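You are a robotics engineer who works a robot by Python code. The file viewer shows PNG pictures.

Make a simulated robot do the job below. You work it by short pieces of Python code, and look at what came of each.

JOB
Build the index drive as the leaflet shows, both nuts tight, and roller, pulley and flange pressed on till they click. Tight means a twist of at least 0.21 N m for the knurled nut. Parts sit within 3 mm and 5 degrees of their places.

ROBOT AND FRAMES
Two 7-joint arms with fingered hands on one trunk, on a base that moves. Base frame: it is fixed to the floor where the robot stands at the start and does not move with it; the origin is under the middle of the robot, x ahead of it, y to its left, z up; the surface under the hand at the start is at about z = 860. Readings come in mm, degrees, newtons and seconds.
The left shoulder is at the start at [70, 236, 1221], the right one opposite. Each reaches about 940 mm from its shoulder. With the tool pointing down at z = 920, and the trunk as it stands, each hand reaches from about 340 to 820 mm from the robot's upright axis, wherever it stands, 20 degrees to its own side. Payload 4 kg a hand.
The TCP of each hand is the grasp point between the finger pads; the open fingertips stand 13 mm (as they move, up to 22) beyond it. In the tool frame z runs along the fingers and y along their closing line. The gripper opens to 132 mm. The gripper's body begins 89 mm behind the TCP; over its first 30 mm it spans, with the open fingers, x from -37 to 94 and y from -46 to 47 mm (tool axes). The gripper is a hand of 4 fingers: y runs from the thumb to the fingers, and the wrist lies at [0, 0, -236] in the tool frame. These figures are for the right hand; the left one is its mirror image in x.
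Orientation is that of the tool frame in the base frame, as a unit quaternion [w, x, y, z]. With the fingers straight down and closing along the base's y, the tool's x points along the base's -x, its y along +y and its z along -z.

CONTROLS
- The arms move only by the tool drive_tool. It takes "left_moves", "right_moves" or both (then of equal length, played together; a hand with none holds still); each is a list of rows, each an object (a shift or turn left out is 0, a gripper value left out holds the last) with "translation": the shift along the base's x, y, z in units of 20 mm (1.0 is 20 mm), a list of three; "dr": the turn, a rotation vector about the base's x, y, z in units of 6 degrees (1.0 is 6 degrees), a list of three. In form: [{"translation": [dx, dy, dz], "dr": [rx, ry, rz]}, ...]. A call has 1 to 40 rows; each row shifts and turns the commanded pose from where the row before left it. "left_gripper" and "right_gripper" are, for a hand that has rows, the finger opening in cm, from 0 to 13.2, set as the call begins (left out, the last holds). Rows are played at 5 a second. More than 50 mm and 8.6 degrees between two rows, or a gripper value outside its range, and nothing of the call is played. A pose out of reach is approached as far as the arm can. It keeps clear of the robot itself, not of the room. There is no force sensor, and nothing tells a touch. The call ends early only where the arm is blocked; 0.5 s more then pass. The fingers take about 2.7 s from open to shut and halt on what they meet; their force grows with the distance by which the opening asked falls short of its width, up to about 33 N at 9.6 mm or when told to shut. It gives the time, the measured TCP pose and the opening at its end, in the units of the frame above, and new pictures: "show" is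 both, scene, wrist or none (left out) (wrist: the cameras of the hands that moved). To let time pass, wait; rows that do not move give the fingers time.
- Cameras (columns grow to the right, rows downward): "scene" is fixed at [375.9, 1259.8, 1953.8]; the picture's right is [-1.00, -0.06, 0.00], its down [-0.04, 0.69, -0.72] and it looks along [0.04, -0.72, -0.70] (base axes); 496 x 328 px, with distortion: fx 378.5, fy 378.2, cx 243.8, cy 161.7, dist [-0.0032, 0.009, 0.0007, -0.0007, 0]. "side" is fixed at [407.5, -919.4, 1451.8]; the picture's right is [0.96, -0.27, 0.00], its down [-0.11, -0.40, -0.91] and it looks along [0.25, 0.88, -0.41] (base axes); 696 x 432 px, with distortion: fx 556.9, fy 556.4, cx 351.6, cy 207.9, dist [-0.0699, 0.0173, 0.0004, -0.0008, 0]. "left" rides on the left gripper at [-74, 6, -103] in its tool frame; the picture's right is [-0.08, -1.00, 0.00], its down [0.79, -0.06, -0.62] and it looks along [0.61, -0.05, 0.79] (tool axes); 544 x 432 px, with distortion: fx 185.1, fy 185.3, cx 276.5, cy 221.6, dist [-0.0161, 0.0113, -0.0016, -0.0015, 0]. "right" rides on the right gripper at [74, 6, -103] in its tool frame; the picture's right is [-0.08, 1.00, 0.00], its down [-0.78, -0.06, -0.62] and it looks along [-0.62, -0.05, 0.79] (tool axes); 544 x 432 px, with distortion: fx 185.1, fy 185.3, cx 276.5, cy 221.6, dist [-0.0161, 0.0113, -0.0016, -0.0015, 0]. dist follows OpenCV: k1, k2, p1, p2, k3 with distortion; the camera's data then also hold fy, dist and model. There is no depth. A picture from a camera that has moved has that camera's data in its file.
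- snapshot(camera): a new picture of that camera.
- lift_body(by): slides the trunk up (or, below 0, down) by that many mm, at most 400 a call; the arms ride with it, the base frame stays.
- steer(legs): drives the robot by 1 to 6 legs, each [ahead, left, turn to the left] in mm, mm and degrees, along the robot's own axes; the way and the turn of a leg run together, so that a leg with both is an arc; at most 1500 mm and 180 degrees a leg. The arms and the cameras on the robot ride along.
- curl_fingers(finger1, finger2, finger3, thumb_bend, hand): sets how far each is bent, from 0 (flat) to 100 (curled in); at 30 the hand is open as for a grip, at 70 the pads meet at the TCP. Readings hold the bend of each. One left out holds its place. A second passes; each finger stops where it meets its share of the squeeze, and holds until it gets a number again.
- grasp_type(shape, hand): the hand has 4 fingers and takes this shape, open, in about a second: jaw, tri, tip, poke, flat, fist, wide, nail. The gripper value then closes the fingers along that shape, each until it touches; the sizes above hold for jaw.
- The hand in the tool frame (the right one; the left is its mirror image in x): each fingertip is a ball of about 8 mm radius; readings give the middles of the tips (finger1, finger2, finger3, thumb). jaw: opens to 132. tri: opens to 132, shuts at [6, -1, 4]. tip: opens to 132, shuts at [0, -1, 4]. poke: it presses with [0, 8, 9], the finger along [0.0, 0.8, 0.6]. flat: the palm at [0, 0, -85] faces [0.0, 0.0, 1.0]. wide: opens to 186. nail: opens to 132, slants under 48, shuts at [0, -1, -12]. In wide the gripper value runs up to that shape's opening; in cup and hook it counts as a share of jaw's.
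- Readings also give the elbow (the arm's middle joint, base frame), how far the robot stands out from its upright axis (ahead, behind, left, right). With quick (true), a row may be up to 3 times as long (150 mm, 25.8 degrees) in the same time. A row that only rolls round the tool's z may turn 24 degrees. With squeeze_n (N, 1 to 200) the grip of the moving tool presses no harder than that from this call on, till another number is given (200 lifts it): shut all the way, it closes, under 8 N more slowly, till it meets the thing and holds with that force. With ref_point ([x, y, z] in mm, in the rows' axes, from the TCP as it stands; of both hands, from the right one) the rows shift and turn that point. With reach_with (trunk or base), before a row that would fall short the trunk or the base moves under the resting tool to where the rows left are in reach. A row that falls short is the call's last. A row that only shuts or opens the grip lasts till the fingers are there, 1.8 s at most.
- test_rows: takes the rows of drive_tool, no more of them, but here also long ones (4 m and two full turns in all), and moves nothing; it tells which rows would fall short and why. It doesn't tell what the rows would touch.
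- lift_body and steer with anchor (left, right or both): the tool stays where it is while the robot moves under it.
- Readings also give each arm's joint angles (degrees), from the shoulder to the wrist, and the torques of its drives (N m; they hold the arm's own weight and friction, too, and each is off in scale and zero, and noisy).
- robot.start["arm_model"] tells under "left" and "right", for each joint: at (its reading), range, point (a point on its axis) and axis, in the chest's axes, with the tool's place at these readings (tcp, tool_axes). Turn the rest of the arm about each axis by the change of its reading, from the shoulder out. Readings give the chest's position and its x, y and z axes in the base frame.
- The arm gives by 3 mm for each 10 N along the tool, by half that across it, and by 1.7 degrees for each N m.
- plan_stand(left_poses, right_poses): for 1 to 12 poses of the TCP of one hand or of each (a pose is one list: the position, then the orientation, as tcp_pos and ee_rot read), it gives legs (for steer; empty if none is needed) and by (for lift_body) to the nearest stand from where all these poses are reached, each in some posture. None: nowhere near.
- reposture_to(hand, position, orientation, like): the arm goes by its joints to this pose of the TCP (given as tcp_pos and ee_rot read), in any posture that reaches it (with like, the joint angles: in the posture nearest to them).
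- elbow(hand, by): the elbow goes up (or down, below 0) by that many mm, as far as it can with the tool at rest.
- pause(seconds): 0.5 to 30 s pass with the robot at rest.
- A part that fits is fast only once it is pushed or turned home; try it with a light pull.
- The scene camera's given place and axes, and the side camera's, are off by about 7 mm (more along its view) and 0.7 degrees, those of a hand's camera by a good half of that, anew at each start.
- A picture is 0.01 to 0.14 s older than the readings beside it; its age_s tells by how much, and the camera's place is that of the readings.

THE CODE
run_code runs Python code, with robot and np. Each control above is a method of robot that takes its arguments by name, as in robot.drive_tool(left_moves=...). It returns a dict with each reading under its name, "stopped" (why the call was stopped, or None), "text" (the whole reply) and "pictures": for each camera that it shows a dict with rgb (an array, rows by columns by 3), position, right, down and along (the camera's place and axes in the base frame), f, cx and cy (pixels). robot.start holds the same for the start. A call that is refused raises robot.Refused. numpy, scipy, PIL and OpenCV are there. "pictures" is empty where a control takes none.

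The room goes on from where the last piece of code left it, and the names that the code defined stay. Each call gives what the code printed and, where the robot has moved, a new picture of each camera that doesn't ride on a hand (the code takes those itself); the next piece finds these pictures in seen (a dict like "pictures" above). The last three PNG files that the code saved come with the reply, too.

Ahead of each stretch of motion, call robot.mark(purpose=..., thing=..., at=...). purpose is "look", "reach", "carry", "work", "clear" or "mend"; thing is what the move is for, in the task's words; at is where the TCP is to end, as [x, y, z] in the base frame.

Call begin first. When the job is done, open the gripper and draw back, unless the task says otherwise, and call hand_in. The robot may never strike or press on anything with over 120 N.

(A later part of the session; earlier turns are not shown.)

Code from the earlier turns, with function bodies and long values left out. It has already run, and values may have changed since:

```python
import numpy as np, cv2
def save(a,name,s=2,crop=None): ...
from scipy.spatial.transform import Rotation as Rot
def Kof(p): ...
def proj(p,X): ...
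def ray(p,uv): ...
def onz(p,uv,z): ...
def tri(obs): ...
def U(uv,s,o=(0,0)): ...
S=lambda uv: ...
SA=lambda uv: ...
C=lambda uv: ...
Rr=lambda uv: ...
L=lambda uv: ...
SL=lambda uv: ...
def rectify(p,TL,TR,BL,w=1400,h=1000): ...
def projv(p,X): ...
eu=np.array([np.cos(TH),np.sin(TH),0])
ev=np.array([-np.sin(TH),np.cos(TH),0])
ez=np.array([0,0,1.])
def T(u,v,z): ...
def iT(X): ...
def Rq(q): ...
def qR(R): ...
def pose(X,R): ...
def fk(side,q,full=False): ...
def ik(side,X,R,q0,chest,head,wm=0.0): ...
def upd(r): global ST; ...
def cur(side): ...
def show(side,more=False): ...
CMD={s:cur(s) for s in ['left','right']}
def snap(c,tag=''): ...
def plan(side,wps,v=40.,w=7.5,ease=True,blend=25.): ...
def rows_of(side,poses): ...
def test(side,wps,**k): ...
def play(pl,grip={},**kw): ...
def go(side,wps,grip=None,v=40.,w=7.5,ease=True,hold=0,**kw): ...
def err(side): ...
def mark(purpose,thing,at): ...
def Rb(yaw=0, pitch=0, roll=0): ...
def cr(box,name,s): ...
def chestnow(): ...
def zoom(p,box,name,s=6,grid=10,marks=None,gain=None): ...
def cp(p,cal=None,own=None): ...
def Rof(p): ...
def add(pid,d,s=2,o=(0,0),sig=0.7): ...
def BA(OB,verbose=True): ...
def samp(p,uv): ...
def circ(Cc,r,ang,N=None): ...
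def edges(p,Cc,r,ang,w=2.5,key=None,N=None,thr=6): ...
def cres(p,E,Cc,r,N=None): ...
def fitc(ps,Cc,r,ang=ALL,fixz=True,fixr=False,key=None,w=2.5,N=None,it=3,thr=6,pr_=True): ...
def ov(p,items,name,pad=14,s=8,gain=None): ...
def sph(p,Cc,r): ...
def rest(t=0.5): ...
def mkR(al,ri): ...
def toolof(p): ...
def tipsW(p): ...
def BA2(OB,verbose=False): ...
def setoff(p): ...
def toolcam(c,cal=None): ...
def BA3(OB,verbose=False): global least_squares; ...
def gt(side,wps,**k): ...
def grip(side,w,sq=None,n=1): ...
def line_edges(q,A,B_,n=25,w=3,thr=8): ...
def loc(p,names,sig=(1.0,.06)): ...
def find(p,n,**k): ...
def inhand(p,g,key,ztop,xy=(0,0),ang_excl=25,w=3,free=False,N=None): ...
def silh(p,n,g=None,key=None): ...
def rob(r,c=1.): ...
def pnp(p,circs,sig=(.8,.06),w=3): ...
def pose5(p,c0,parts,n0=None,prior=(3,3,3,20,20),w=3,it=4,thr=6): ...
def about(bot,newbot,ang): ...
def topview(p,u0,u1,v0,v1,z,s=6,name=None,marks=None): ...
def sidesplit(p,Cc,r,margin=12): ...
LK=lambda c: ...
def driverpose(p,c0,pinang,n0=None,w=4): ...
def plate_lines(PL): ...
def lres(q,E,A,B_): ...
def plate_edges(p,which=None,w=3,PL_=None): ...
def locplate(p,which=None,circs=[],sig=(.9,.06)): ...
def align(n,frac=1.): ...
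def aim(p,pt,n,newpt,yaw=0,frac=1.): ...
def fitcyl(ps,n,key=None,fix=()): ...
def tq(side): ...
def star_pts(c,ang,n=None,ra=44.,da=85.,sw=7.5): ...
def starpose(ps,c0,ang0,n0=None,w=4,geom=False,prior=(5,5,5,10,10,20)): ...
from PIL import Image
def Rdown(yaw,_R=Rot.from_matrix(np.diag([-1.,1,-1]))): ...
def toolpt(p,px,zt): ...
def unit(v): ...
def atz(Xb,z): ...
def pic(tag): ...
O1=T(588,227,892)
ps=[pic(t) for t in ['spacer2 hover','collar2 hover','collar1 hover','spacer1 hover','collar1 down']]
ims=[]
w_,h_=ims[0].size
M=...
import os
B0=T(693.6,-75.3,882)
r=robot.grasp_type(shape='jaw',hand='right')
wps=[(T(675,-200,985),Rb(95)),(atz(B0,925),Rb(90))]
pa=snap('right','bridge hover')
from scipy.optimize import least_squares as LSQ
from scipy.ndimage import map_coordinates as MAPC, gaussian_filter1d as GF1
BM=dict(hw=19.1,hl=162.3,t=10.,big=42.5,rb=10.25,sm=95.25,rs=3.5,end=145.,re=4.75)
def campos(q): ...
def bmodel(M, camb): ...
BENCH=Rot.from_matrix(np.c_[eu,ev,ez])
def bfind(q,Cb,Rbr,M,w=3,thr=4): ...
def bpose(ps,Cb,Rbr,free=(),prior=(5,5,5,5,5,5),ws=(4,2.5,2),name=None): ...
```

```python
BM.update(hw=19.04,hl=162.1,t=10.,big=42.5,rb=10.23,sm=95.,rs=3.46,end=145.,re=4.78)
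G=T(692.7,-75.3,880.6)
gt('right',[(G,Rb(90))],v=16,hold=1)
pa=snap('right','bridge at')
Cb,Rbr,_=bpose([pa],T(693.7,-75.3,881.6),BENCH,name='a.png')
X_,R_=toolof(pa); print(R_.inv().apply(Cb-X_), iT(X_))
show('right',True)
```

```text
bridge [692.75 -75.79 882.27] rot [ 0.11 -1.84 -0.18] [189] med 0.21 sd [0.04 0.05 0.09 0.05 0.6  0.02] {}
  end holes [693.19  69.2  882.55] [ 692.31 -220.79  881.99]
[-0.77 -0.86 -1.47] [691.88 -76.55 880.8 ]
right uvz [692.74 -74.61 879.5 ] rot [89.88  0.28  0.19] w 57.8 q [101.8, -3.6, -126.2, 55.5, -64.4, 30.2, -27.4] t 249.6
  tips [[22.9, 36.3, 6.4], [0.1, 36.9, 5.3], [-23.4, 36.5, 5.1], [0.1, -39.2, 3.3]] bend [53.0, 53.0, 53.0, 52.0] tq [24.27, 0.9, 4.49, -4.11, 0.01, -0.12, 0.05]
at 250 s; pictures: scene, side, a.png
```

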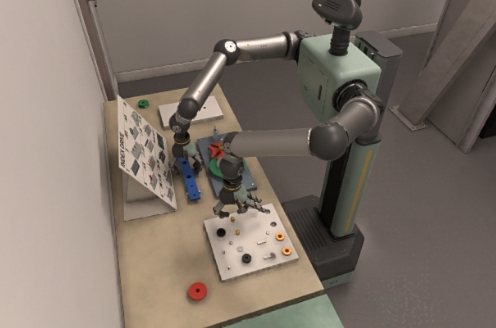

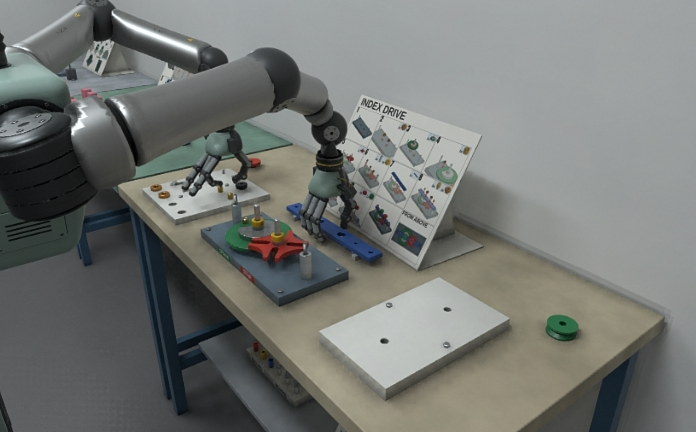

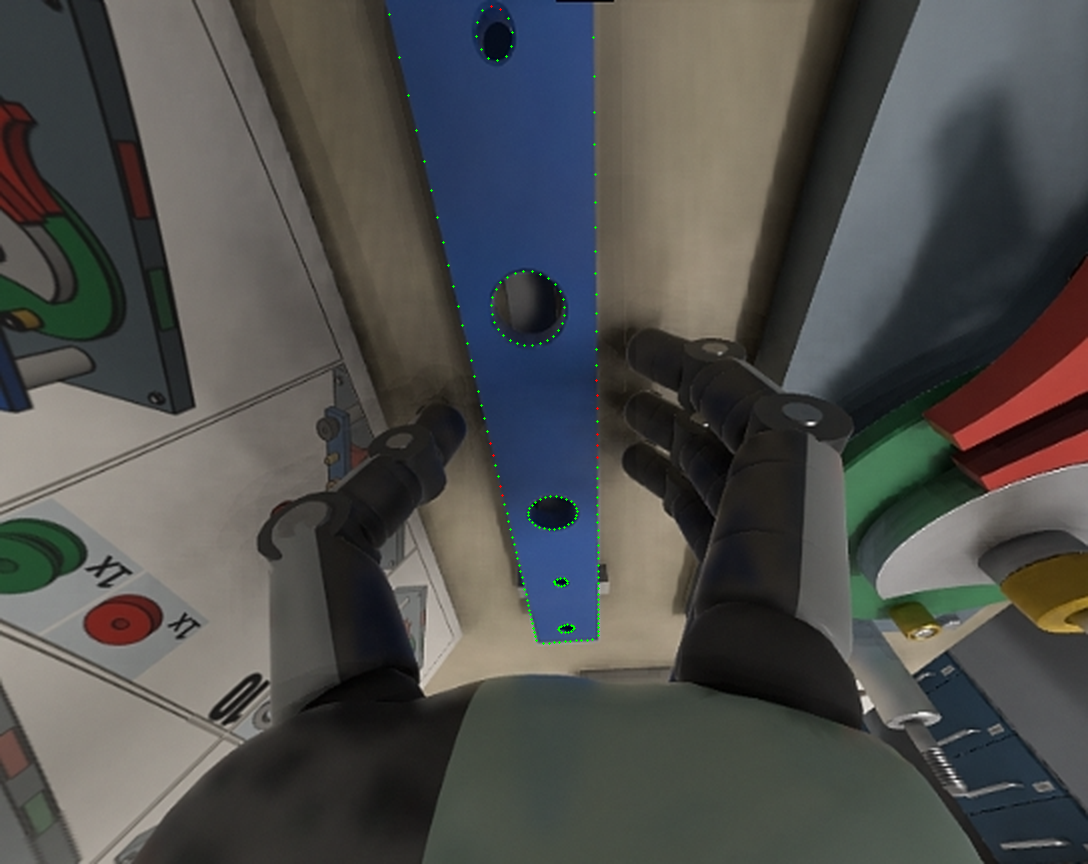

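```python
grip('right',0,28); rest(0.5)
Xs,Rs=CMD['right']
mark('carry','bridge',T(532.8,-75.7,939.5))
play({'right':[(Xs+h*ez,Rs) for h in (2,6,13,23,35)]})
pa=snap('right','bridge up')
X_,R_=toolof(pa)
Cb,Rbr,_=bpose([pa],X_+R_.apply([-0.77,-0.86,-1.47]),BENCH,name='a.png')
print(R_.inv().apply(Cb-X_), iT(X_))
show('right',True)
```

```text
bridge [693.3  -75.03 918.89] rot [-0.02 -2.24  0.09] [184] med 0.24 sd [0.04 0.05 0.09 0.05 0.61 0.02] {}
  end holes [693.08  69.97 918.84] [ 693.52 -220.03  918.93]
[-0.94 -0.8  -1.61] [692.49 -75.96 917.27]
right uvz [692.7 -74.7 916. ] rot [89.88  0.28  0.19] w 34.3 q [105.5, -2.9, -124.9, 57.0, -67.0, 32.1, -27.8] t 253.9
  tips [[23.4, 22.0, 5.6], [0.9, 24.3, 5.0], [-23.2, 24.2, 4.9], [0.4, -25.8, 3.4]] bend [61.0, 61.0, 61.0, 59.0] tq [26.05, 0.5, 4.04, -5.18, -0.22, 0.04, 0.06]
at 254 s; pictures: scene, side, a.png
```

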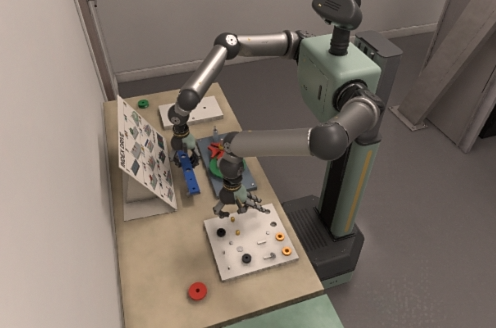

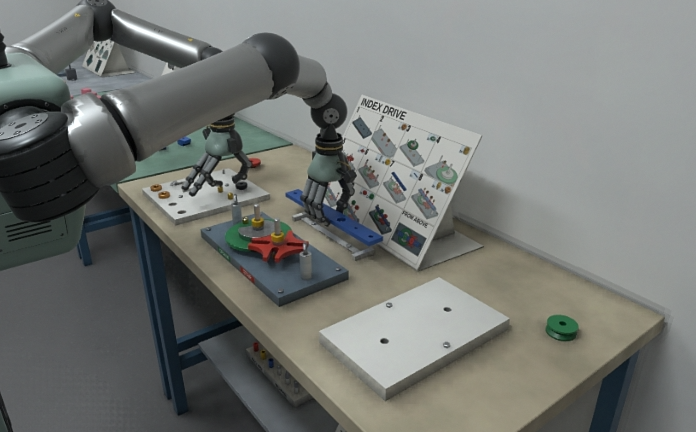

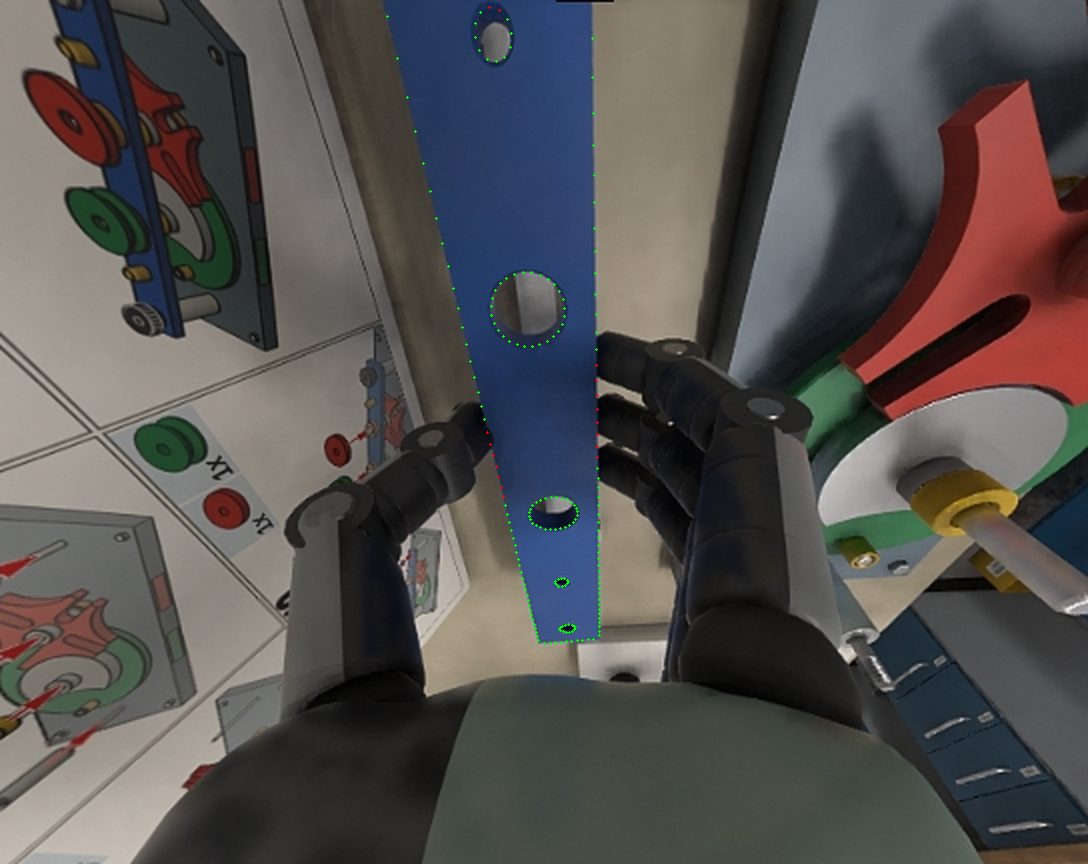

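```python
PC=T(533.8,-75.7,879.6)
Hh=T(533.0,-76.6,977.5)
gt('right',[(T(680,-76,990),Rb(90)),(T(560,-76.6,995),Rb(90)),(Hh,Rb(90))],v=28,hold=2)
pa=snap('right','bridge over'); locplate(pa)
X_,R_=toolof(pa)
Cb,Rbr,_=bpose([pa],X_+R_.apply([-0.94,-0.8,-1.6]),BENCH,name='a.png')
print(R_.inv().apply(Cb-X_), iT(X_))
show('right',True)
pl=snap('left','bridge over L'); 
Image.fromarray(pl['rgb']).resize((1088,864),Image.LANCZOS).save('b.png')
```

```text
own [ 0.86 -0.1   0.22] [ 0.   -0.01 -0.04] {'front': (26, np.float64(0.01)), 'back': (40, np.float64(-0.0)), 'left': (12, np.float64(-0.06))}
true [534.74 -76.76 977.42] off [ 0.9  -2.64  0.17] rot [ 0.33  0.23 -0.18]
bridge [535.63 -75.8  978.94] rot [ 0.05 -1.86  0.06] [195] med 0.24 sd [0.04 0.04 0.09 0.05 0.58 0.02] {}
  end holes [535.46  69.2  979.06] [ 535.79 -220.8   978.82]
[-0.97 -0.88 -1.52] [534.74 -76.76 977.42]
right uvz [535.1  -75.34 976.6 ] rot [89.88  0.28  0.19] w 34.3 q [117.6, 12.6, -112.4, 102.9, -68.1, 22.7, -0.2] t 257.1
  tips [[23.4, 22.0, 5.6], [0.0, 22.5, 4.9], [-23.2, 24.2, 4.9], [0.4, -25.8, 3.4]] bend [61.0, 61.0, 61.0, 59.0] tq [20.08, 0.68, 7.4, -3.69, -0.02, 0.05, 0.02]
at 257 s; pictures: scene, side, a.png, b.png
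```

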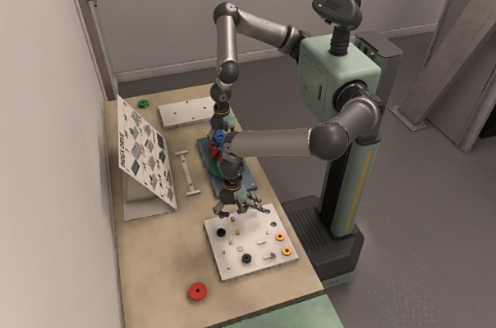

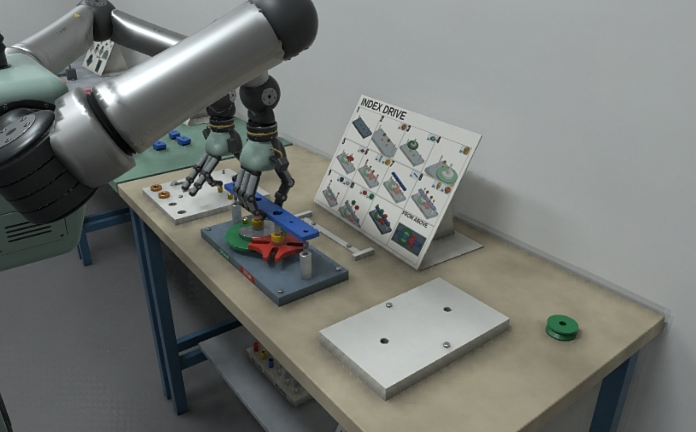

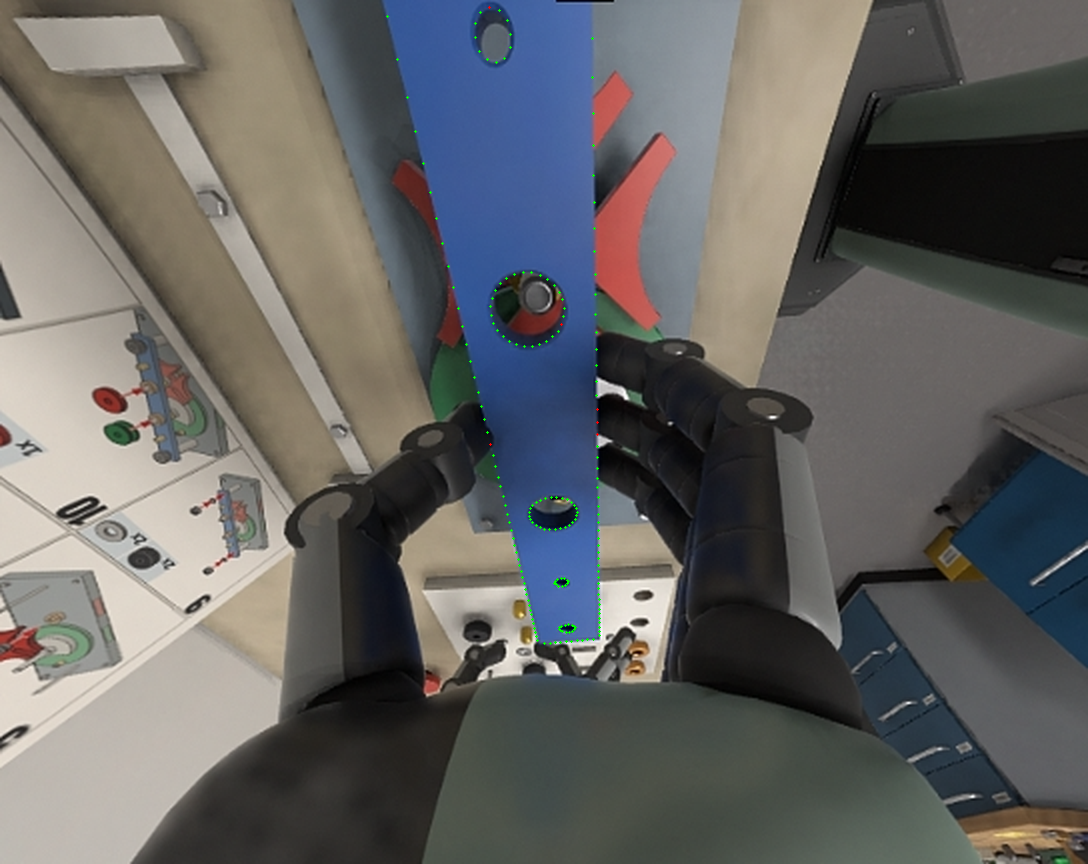

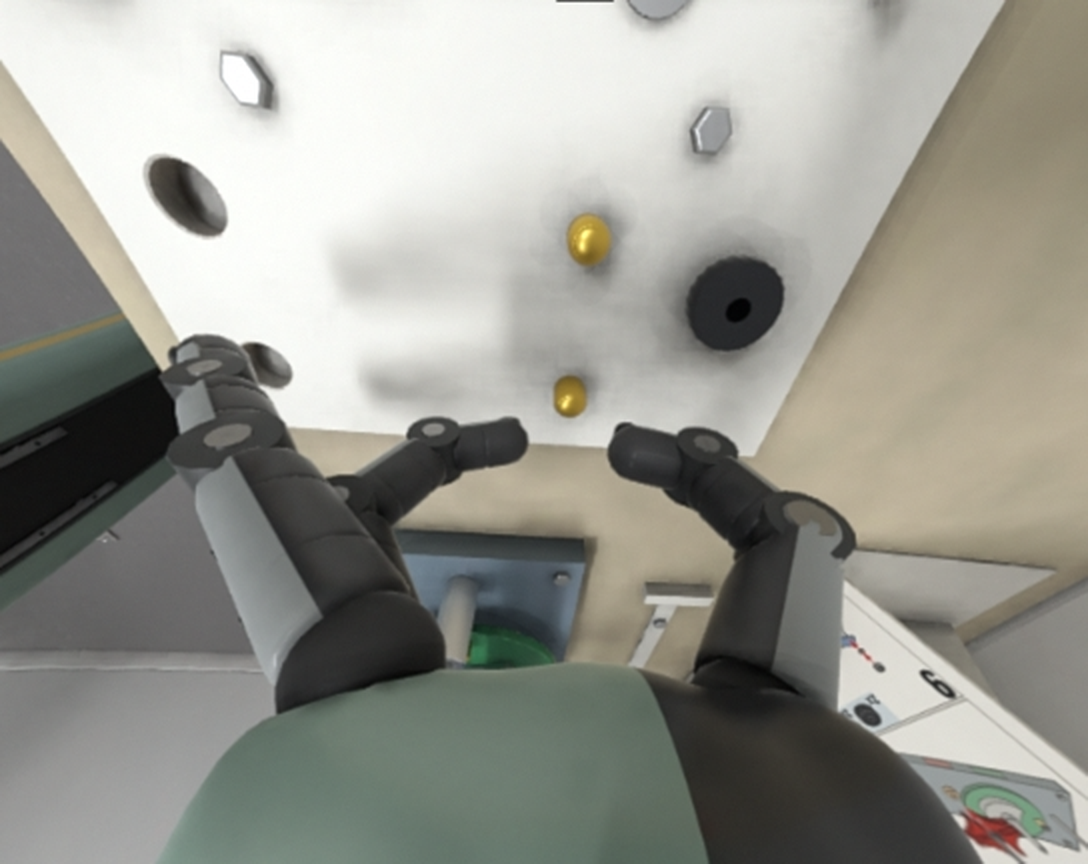

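```python
def baim(p,Cb,Rbr,ztop,fr=1.0):
    X,R=toolof(p)
    e=(BENCH.inv()*Rbr).as_rotvec(degrees=True); e[1]+=1.8
    dR=Rot.from_rotvec(-BENCH.apply(np.radians(e*np.array([1,0,1])))*fr)
    Xs,Rs=CMD['right']
    tgt=atz(PC,ztop)
    Xn=tgt-dR.apply(Cb-X)
    return Xs+(Xn-X), dR*Rs
Xa,Ra=baim(pa,Cb,Rbr,966.8)
go('right',[(Xa,Ra)],v=6,hold=2)
pa=snap('right','bridge over2'); locplate(pa)
X_,R_=toolof(pa)
Cb,Rbr,_=bpose([pa],X_+R_.apply([-0.94,-0.8,-1.6]),BENCH,name='a.png')
print(R_.inv().apply(Cb-X_), iT(X_))
```

```text
own [ 1.22  0.03 -0.72] [-0.   -0.02 -0.02] {'front': (25, np.float64(-0.07)), 'back': (41, np.float64(-0.01)), 'left': (13, np.float64(0.07))}
true [532.62 -76.1  965.06] off [ 0.61 -2.08 -0.05] rot [ 0.28  0.26 -0.04]
bridge [533.53 -75.14 966.62] rot [-0.02 -1.75  0.14] [197] med 0.24 sd [0.04 0.04 0.09 0.05 0.56 0.02] {}
  end holes [533.19  69.86 966.55] [ 533.87 -220.14  966.68]
[-0.97 -0.9  -1.56] [532.62 -76.1  965.06]
at 258 s; pictures: scene, side, a.png
```

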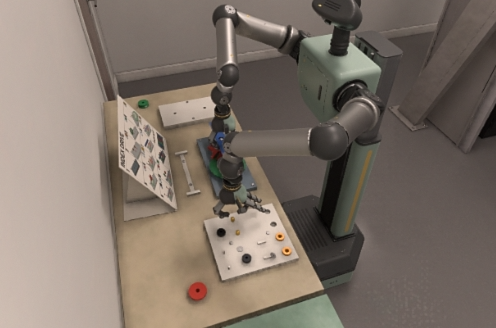

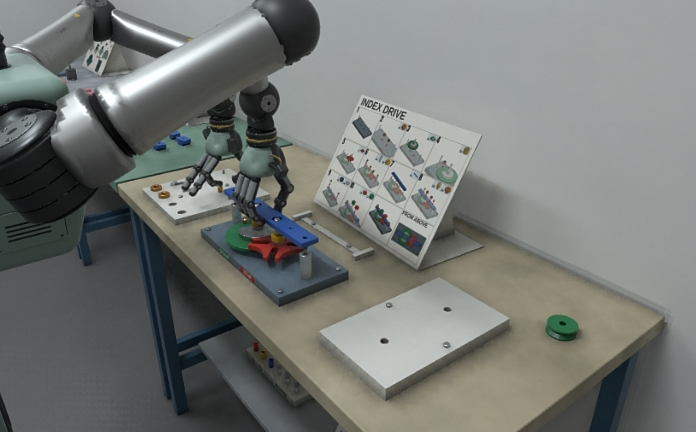

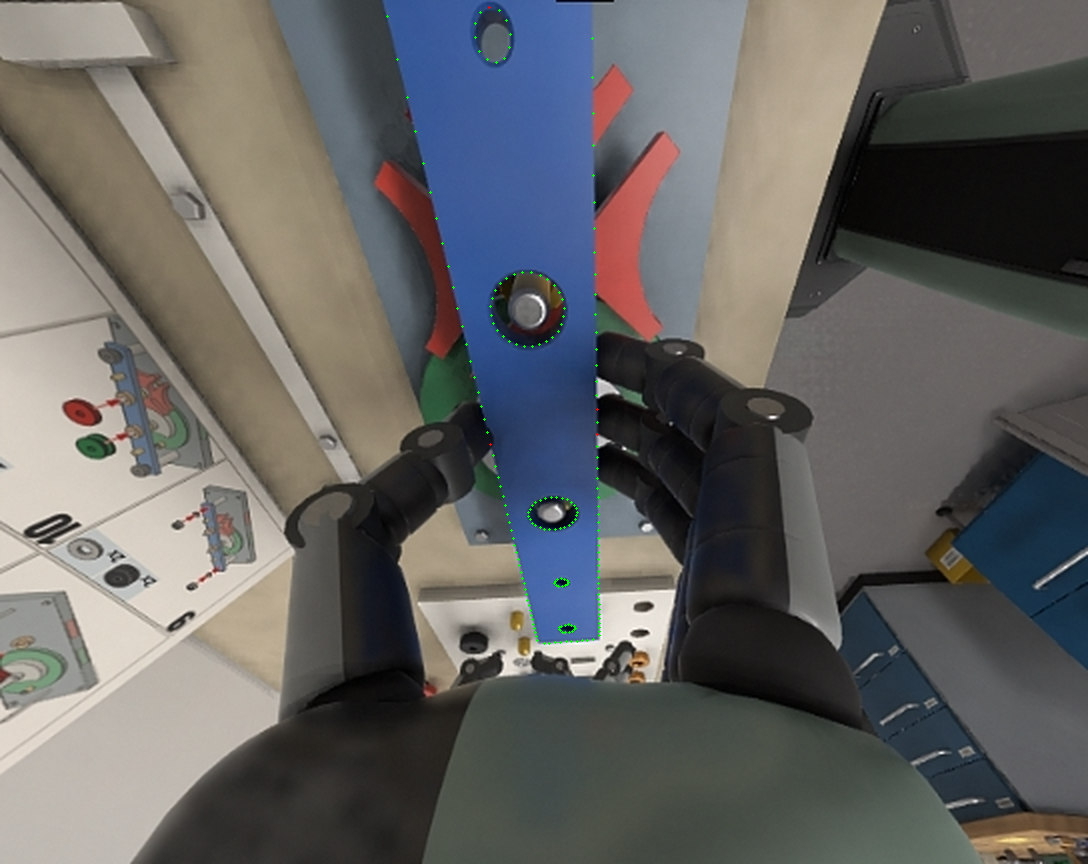

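```python
Xa,Ra=baim(pa,Cb,Rbr,965.0)
go('right',[(Xa,Ra),(Xa-8*ez,Ra)],v=3,hold=1)
pa=snap('right','bridge on'); locplate(pa)
X_,R_=toolof(pa)
Cb,Rbr,_=bpose([pa],X_+R_.apply([-0.94,-0.8,-1.6]),BENCH,name='a.png')
print(R_.inv().apply(Cb-X_), iT(X_))
```

```text
own [ 1.54 -0.27  0.09] [ 0.01 -0.03 -0.02] {'front': (24, np.float64(-0.01)), 'back': (42, np.float64(-0.01)), 'left': (14, np.float64(-0.02))}
true [533.04 -76.43 956.34] off [ 0.77 -1.85  0.85] rot [0.31 0.21 0.13]
bridge [533.95 -75.42 958.04] rot [-0.01 -1.68  0.12] [188] med 0.23 sd [0.04 0.05 0.1  0.05 0.61 0.02] {}
  end holes [533.64  69.58 958.02] [ 534.27 -220.42  958.07]
[-1.01 -0.91 -1.7 ] [533.04 -76.43 956.34]
at 260 s; pictures: scene, side, a.png
```

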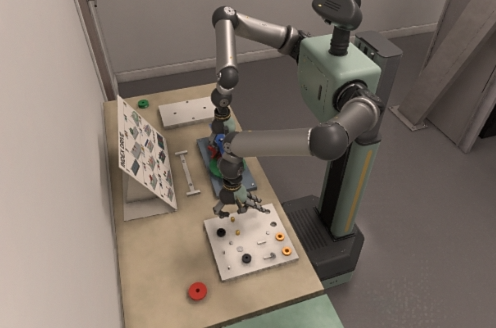

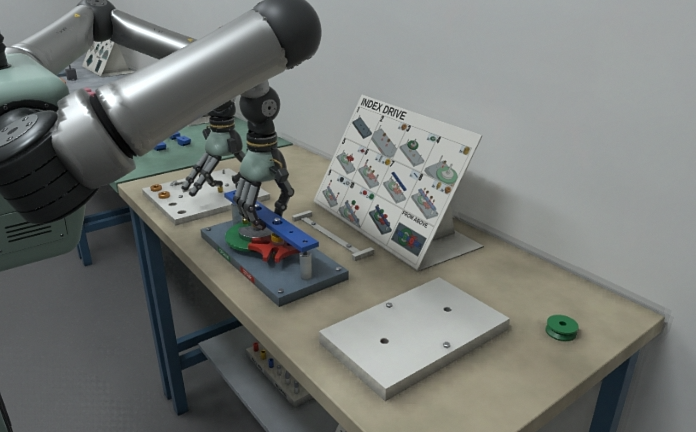

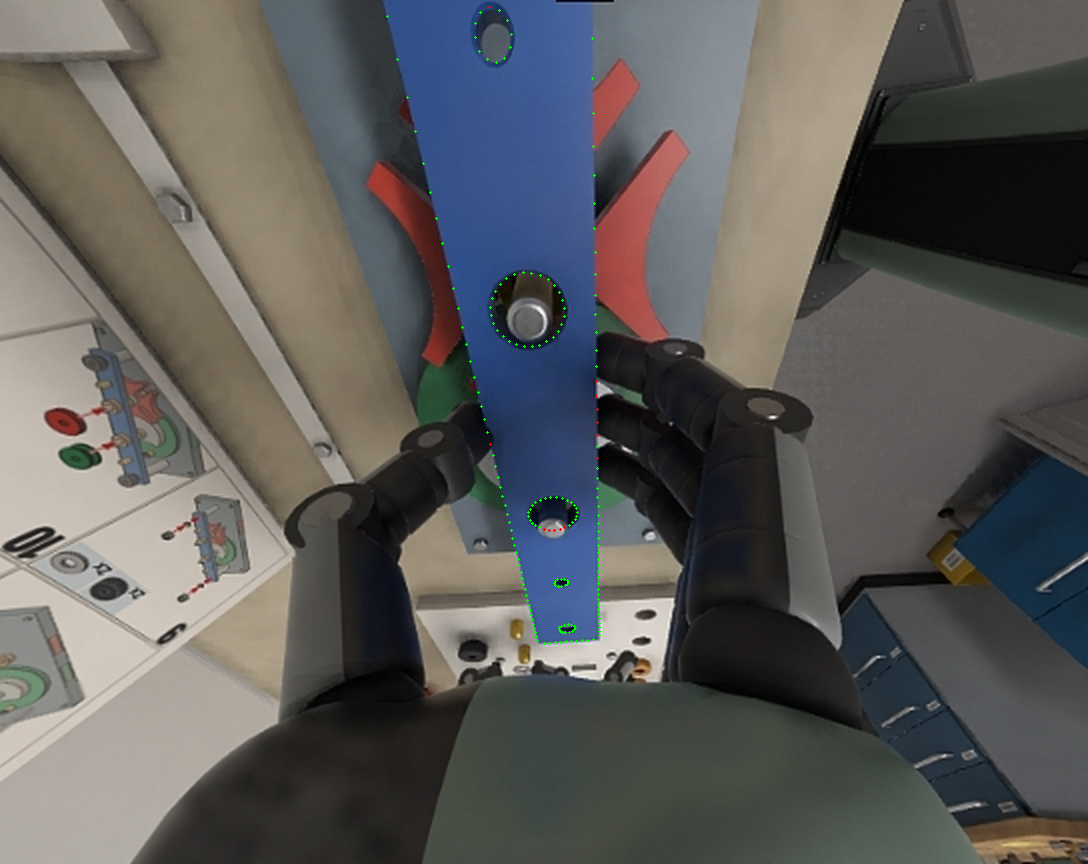

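```python
Xs,Rs=CMD['right']
go('right',[(Xs-17.8*ez-0.2*ev,Rs)],v=5,hold=1)
pa=snap('right','bridge seated'); locplate(pa)
X_,R_=toolof(pa)
Cb,Rbr,_=bpose([pa],X_+R_.apply([-0.94,-0.8,-1.7]),BENCH,name='a.png')
print(R_.inv().apply(Cb-X_), iT(X_))
ps_=snap('side','bridge seated')
zoom(ps_,(190,170,360,310),'b.png',s=6)
```

```text
own [ 0.33 -0.06  0.62] [-0.    0.   -0.01] {'front': (23, np.float64(0.0)), 'back': (44, np.float64(-0.03)), 'left': (17, np.float64(0.01))}
true [532.21 -75.85 939.76] off [-0.07 -1.07  2.08] rot [0.29 0.1  0.03]
bridge [533.26 -74.9  941.83] rot [-0.02 -1.56 -0.08] [164] med 0.25 sd [0.04 0.06 0.11 0.06 0.63 0.02] {}
  end holes [533.45  70.1  941.78] [ 533.07 -219.9   941.89]
[-0.96 -1.05 -2.07] [532.21 -75.85 939.76]
at 261 s; pictures: scene, side, a.png, b.png
```

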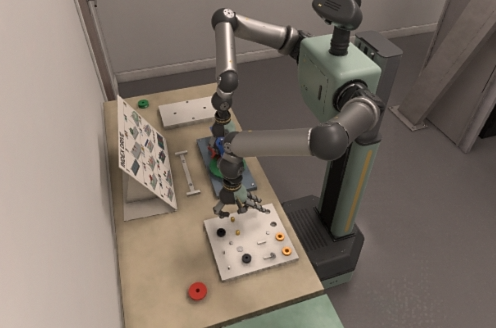

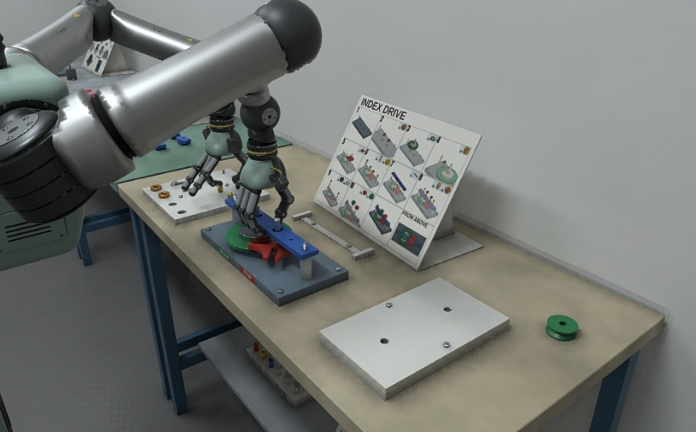

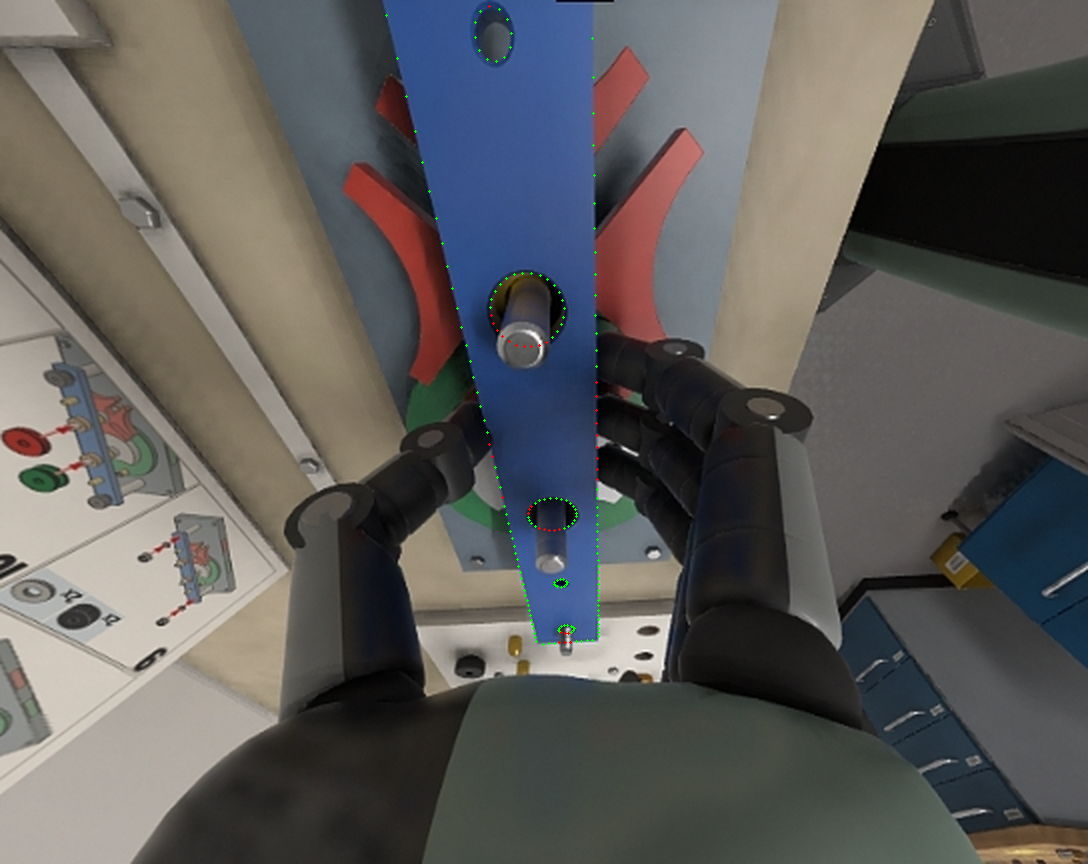

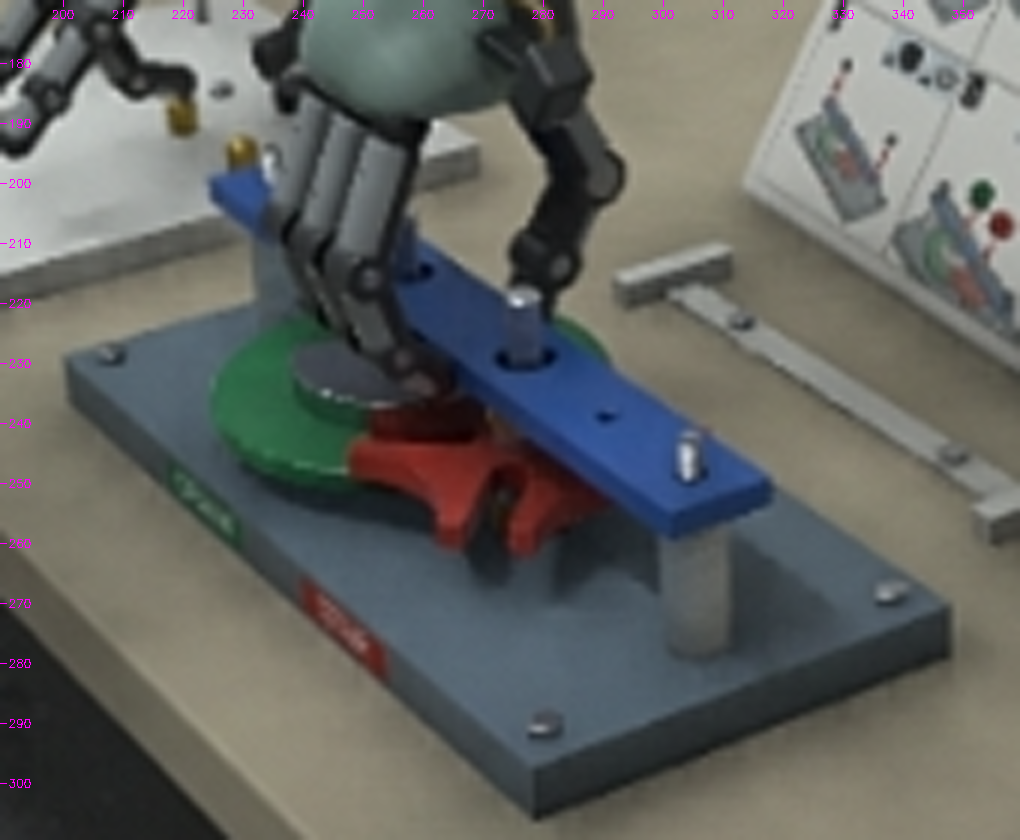

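```python
Xs,Rs=CMD['right']
WR=T(640,-450,1020)
mark('clear','bridge',WR)
grip('right',56)
go('right',[(Xs+55*ez,Rs)],v=25)
pa=snap('right','bridge left'); locplate(pa)
Cb,Rbr,_=bpose([pa],atz(PC,941.3),BENCH,name='a.png')
go('right',[(T(560,-200,1020),Rb(90)),(WR,Rb(90))],v=42)
pa=snap('right','wait')
Image.fromarray(pa['rgb']).resize((1088,864),Image.LANCZOS).save('b.png')
```

```text
own [ 1.25 -0.54  0.4 ] [ 0.01 -0.03 -0.01] {'front': (29, np.float64(-0.01)), 'back': (46, np.float64(-0.1)), 'left': (20, np.float64(-0.05))}
true [532.07 -75.97 992.35] off [-0.21 -1.19 -0.34] rot [0.31 0.16 0.12]
bridge [533.34 -74.95 941.85] rot [-0.01 -1.36 -0.03] [188] med 0.22 sd [0.04 0.07 0.19 0.09 0.94 0.03] {}
  end holes [533.41  70.05 941.83] [ 533.27 -219.95  941.87]
at 267 s; pictures: scene, side, a.png, b.png
```

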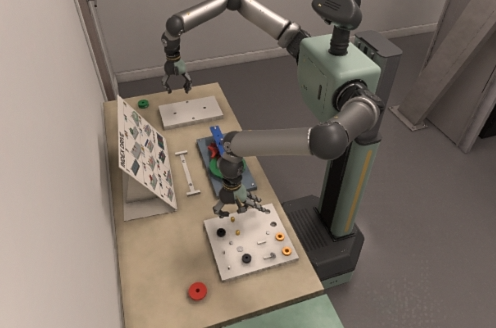

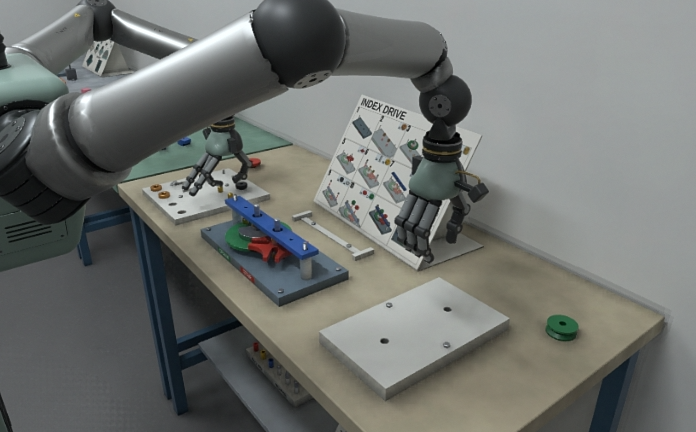

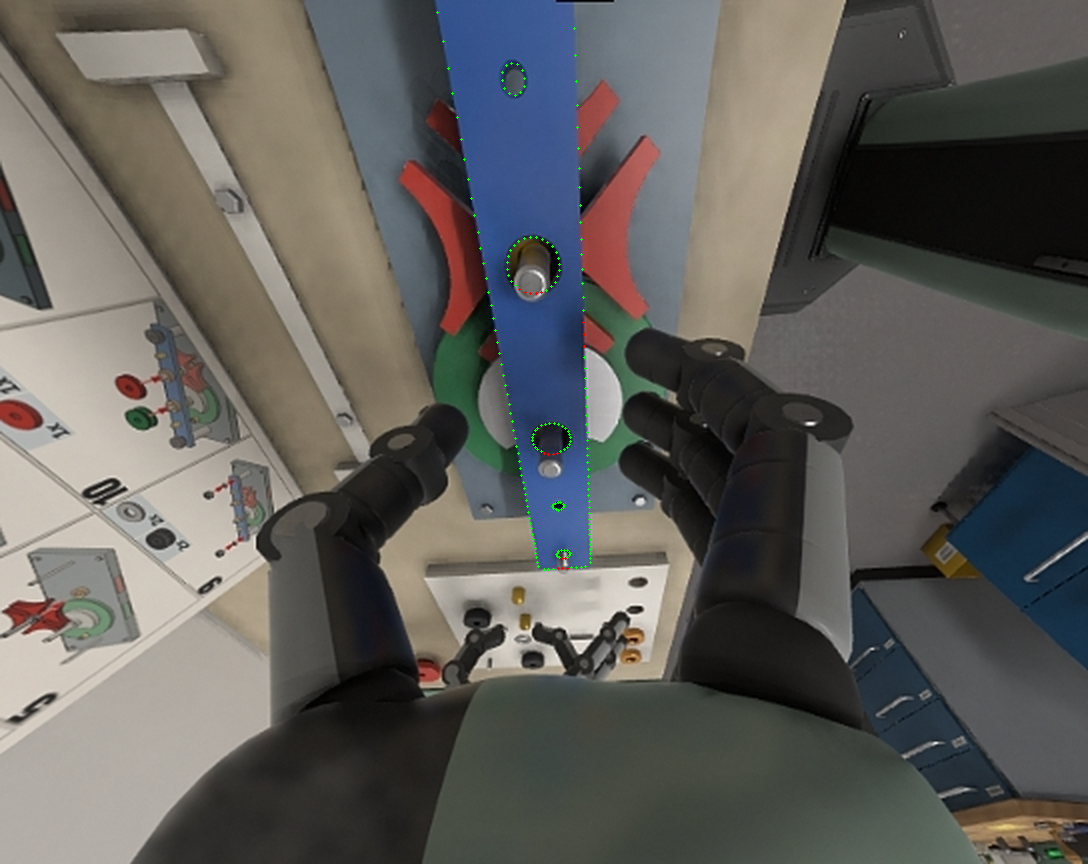

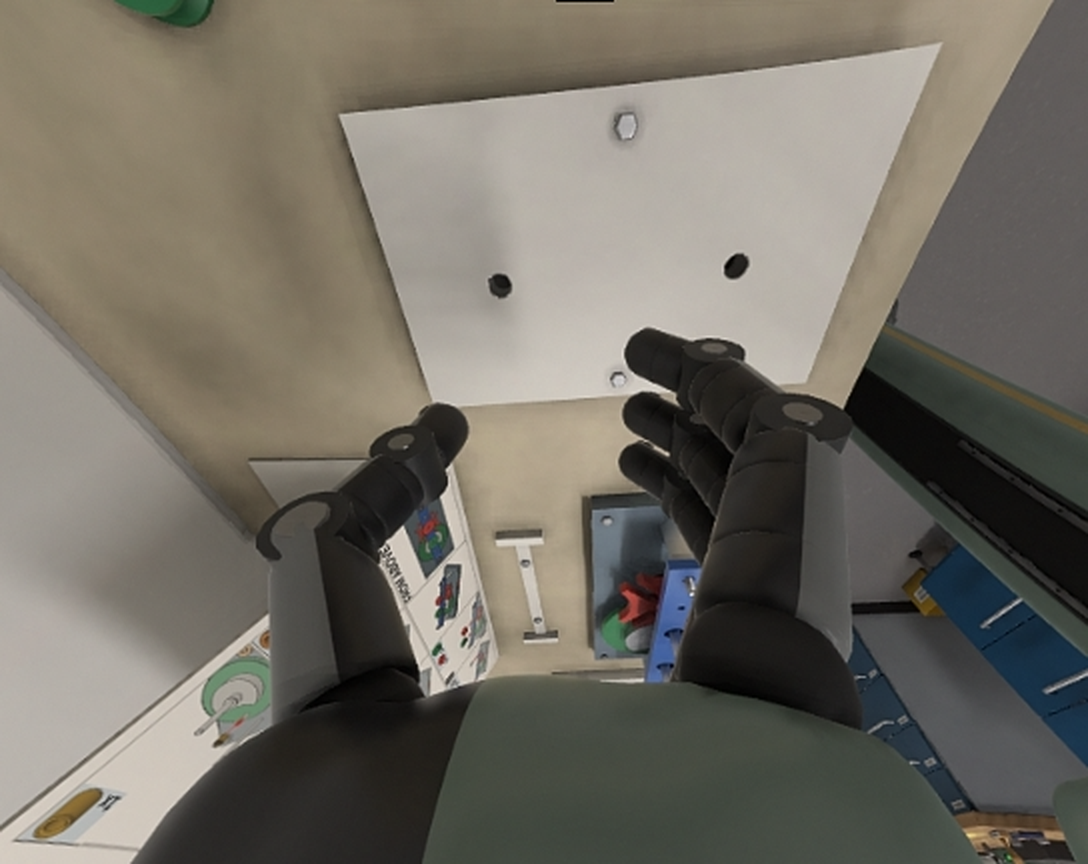

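```python
pl=snap('left','oiler1'); loc(pl,['knurl2'])
p2=pic('collar1 at'); p3=pic('collar2 at2')
def olay(p,c,name,r=6.5,h=16,s=10): ov(p,[(atz(c,875.9),r),(atz(c,875.9+h-r*0.6),r),(atz(c,875.9+h),1)],name,s=s,pad=8)
olay(pl,O1,'t1.png'); olay(p2,O1,'t2.png'); olay(pl,T(588,285,0),'t3.png'); olay(p2,T(588,285,0),'t4.png')
def strip(names,out):
    ims=[Image.open(n_).copy() for n_ in names]
    M=Image.new('RGB',(sum(i.size[0] for i in ims),max(i.size[1] for i in ims))); x_=0
    for i in ims: M.paste(i,(x_,0)); x_+=i.size[0]
    for n_ in names: os.remove(n_)
    M.save(out)
strip(['t1.png','t2.png','t3.png','t4.png'],'a.png')
```

```text
pnp own [ 0.21  0.18 -0.92  0.   -0.   -0.  ] med 0.08
true [588.95 227.63 911.88] off [ 0.95  0.63 -3.12] rot [ 0.06  0.22 -0.02]
at 267 s; pictures: a.png
```

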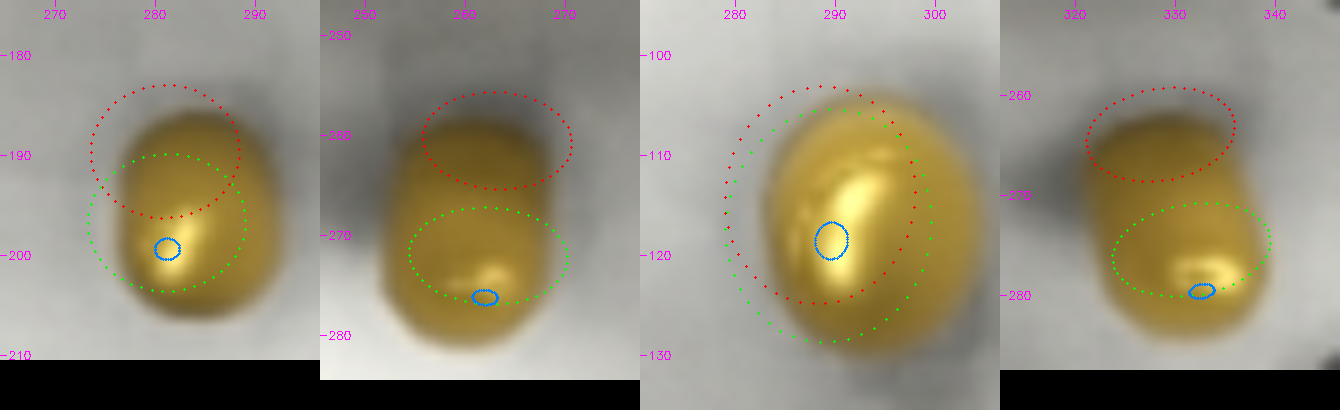

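```python
import cv2
DIRS=np.c_[np.cos(np.radians(np.arange(0,360,10))),np.sin(np.radians(np.arange(0,360,10)))]
def blob(q,px,key,thr=None,R_=26,up=6):
    x0,y0=int(px[0]-R_),int(px[1]-R_)
    yy,xx=np.mgrid[0:2*R_*up,0:2*R_*up]/up
    K=q['rgb'].astype(float)@np.array(key,float)
    V=MAPC(K,[yy+y0,xx+x0],order=1,mode='nearest')
    cen=V[(R_-3)*up:(R_+3)*up,(R_-3)*up:(R_+3)*up]
    if thr is None: thr=0.5*np.percentile(cen,15)+0.5*np.median(V[0])
    m=(V>thr).astype(np.uint8); n_,lab=cv2.connectedComponents(m)
    l=np.bincount(lab[(R_-3)*up:(R_+3)*up,(R_-3)*up:(R_+3)*up].ravel())[1:].argmax()+1
    ys,xs=np.nonzero(lab==l)
    return np.c_[xs/up+x0,ys/up+y0]
def capsule(c,n,r,hc,hd):
    e1=unit(np.cross(n,[0.3,1,0])); e2=np.cross(n,e1); t=np.radians(np.arange(0,360,10)); ring=np.outer(np.cos(t),e1)+np.outer(np.sin(t),e2)
    return np.vstack([c+r*ring]+[c+r*np.cos(f_)*ring+(hc+hd*np.sin(f_))*n for f_ in np.radians(np.arange(0,91,10))])
OK_=(0.6,0.4,-1)
def oilfit(pairs,c0s,geo=(6.5,12,6),fixgeo=False):
    S_=[]
    for p,i in pairs:
        q=cp(p); px=projv(q,np.array([c0s[i]+8*ez]))[0]
        S_.append((q,i,(blob(q,px,OK_)@DIRS.T).max(0)))
    def fun(x):
        g=geo if fixgeo else x[:3]
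        return np.r_[np.concatenate([(projv(q,capsule(c0s[i]+x[3+2*i]*eu+x[4+2*i]*ev,ez,*g))@DIRS.T).max(0)-s for q,i,s in S_]),(x[:3]-geo)*0.01]
    s=LSQ(fun,np.r_[geo,np.zeros(2*len(c0s))],loss='soft_l1',f_scale=0.4); x=s.x
    cs_=[c0s[i]+x[3+2*i]*eu+x[4+2*i]*ev for i in range(len(c0s))]
    print('geo',x[:3],[iT(c_) for c_ in cs_],'med',np.median(np.abs(s.fun)))
    return x[:3],cs_
OG,OC=oilfit([(pl,0),(pl,1),(p2,0),(p2,1),(p3,0),(p3,1)],[T(590,225,875.9),T(590,285,875.9)])
oilfit([(pl,0),(pl,1)],OC,geo=OG,fixgeo=True)
```

```text
geo [ 5.75 14.03  2.27] [array([591.31, 225.08, 875.9 ]), array([591.27, 285.22, 875.9 ])] med 0.3832760894160856
geo [ 5.75 14.03  2.27] [array([591.03, 224.85, 875.9 ]), array([591.07, 284.94, 875.9 ])] med 0.5219350979262174
at 267 s; pictures: none, as the robot has not moved
```

```python
G=T(590.6,225.0,872.0)
mark('reach','oiler',G)
go('left',[(G-0.9*eu-0.3*ev+1.6*ez,Rb(90))],v=14,hold=1)
pl=snap('left','oiler1 at'); loc(pl,['knurl2'])
_,cc=oilfit([(pl,0)],[OC[0]],geo=OG,fixgeo=True)
X_,R_=toolof(pl); print(R_.inv().apply(cc[0]-X_))
show('left',True)
zoom(pl,(200,160,380,290),'a.png',s=5)
```

```text
pnp own [ 0.36 -1.18 -0.87 -0.   -0.01  0.  ] med 0.09
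true [591.03 224.68 871.96] off [ 1.33 -0.02 -1.64] rot [0.12 0.16 0.06]
geo [ 5.75 14.03  2.27] [array([591.17, 224.9 , 875.9 ])] med 0.6330162693486159
[-0.23 -0.13 -3.94]
left uvz [591.21 225.96 874.  ] rot [89.79  0.35  0.1 ] w 26.3 q [109.1, 41.7, -125.5, 97.9, -66.0, 10.9, -36.2] t 268.4
  tips [[-22.7, 103.1, -12.5], [0.0, 21.7, -11.2], [23.0, 103.1, -12.4], [0.4, -22.9, -12.7]] bend [1.0, 68.0, 0.0, 51.0] tq [17.32, -2.15, 7.4, -1.64, 0.04, -0.1, 0.04]
at 268 s; pictures: scene, side, a.png
```

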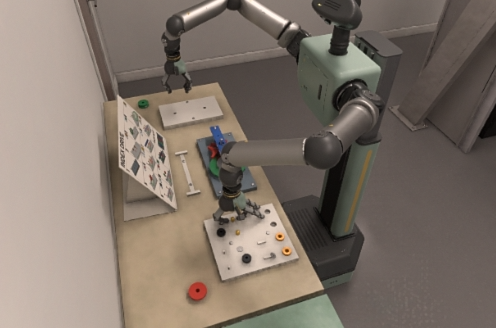

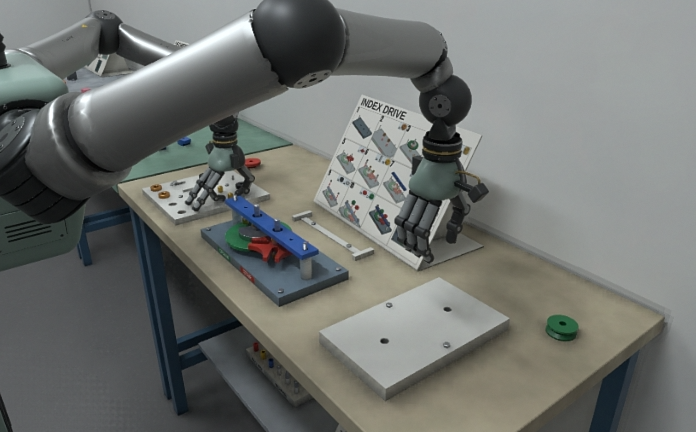

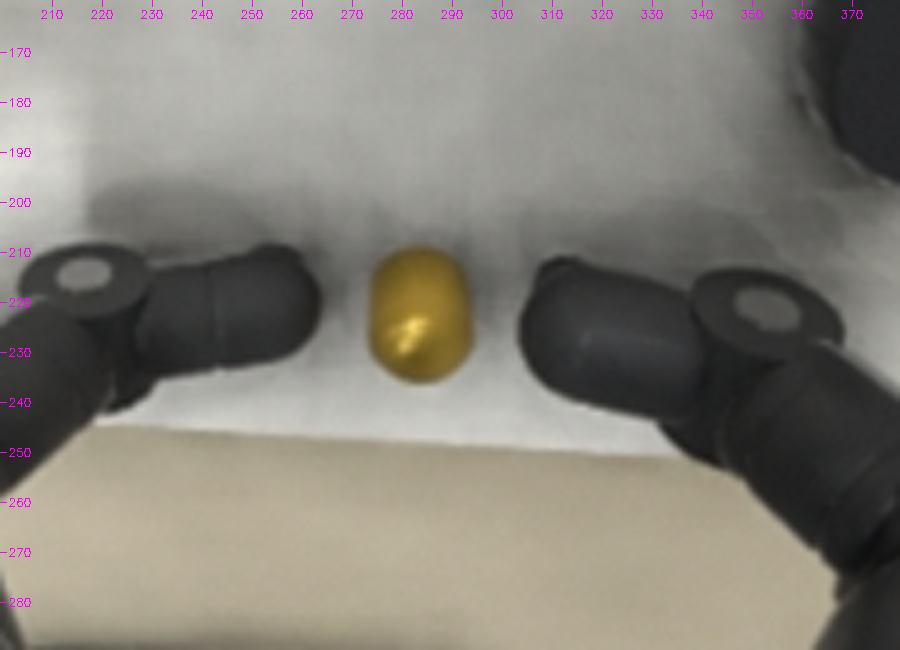

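```python
Xs,Rs=CMD['left']
grip('left',0,10); rest(0.6)
OR_=T(533.3,-170.0,941.7); OL_=T(533.4,20.0,941.7)
mark('carry','oiler',OR_-3*ez)
play({'left':[(Xs+h*ez,Rs) for h in (1.5,4.5,10,18,30)]})
pl=snap('left','oiler1 up')
show('left',True)
zoom(pl,(230,170,340,260),'a.png',s=8)
```

```text
left uvz [590.21 225.6  901.5 ] rot [89.95  0.   -0.  ] w 9.5 q [112.1, 42.6, -124.2, 99.2, -68.8, 12.8, -36.1] t 271.4
  tips [[-23.0, 91.2, -2.6], [-0.3, 11.1, -11.7], [23.5, 87.2, -0.7], [0.0, -15.9, -13.2]] bend [13.0, 73.0, 17.0, 55.0] tq [17.57, -2.81, 8.21, -2.55, -0.09, 0.09, 0.05]
at 271 s; pictures: scene, side, a.png
```

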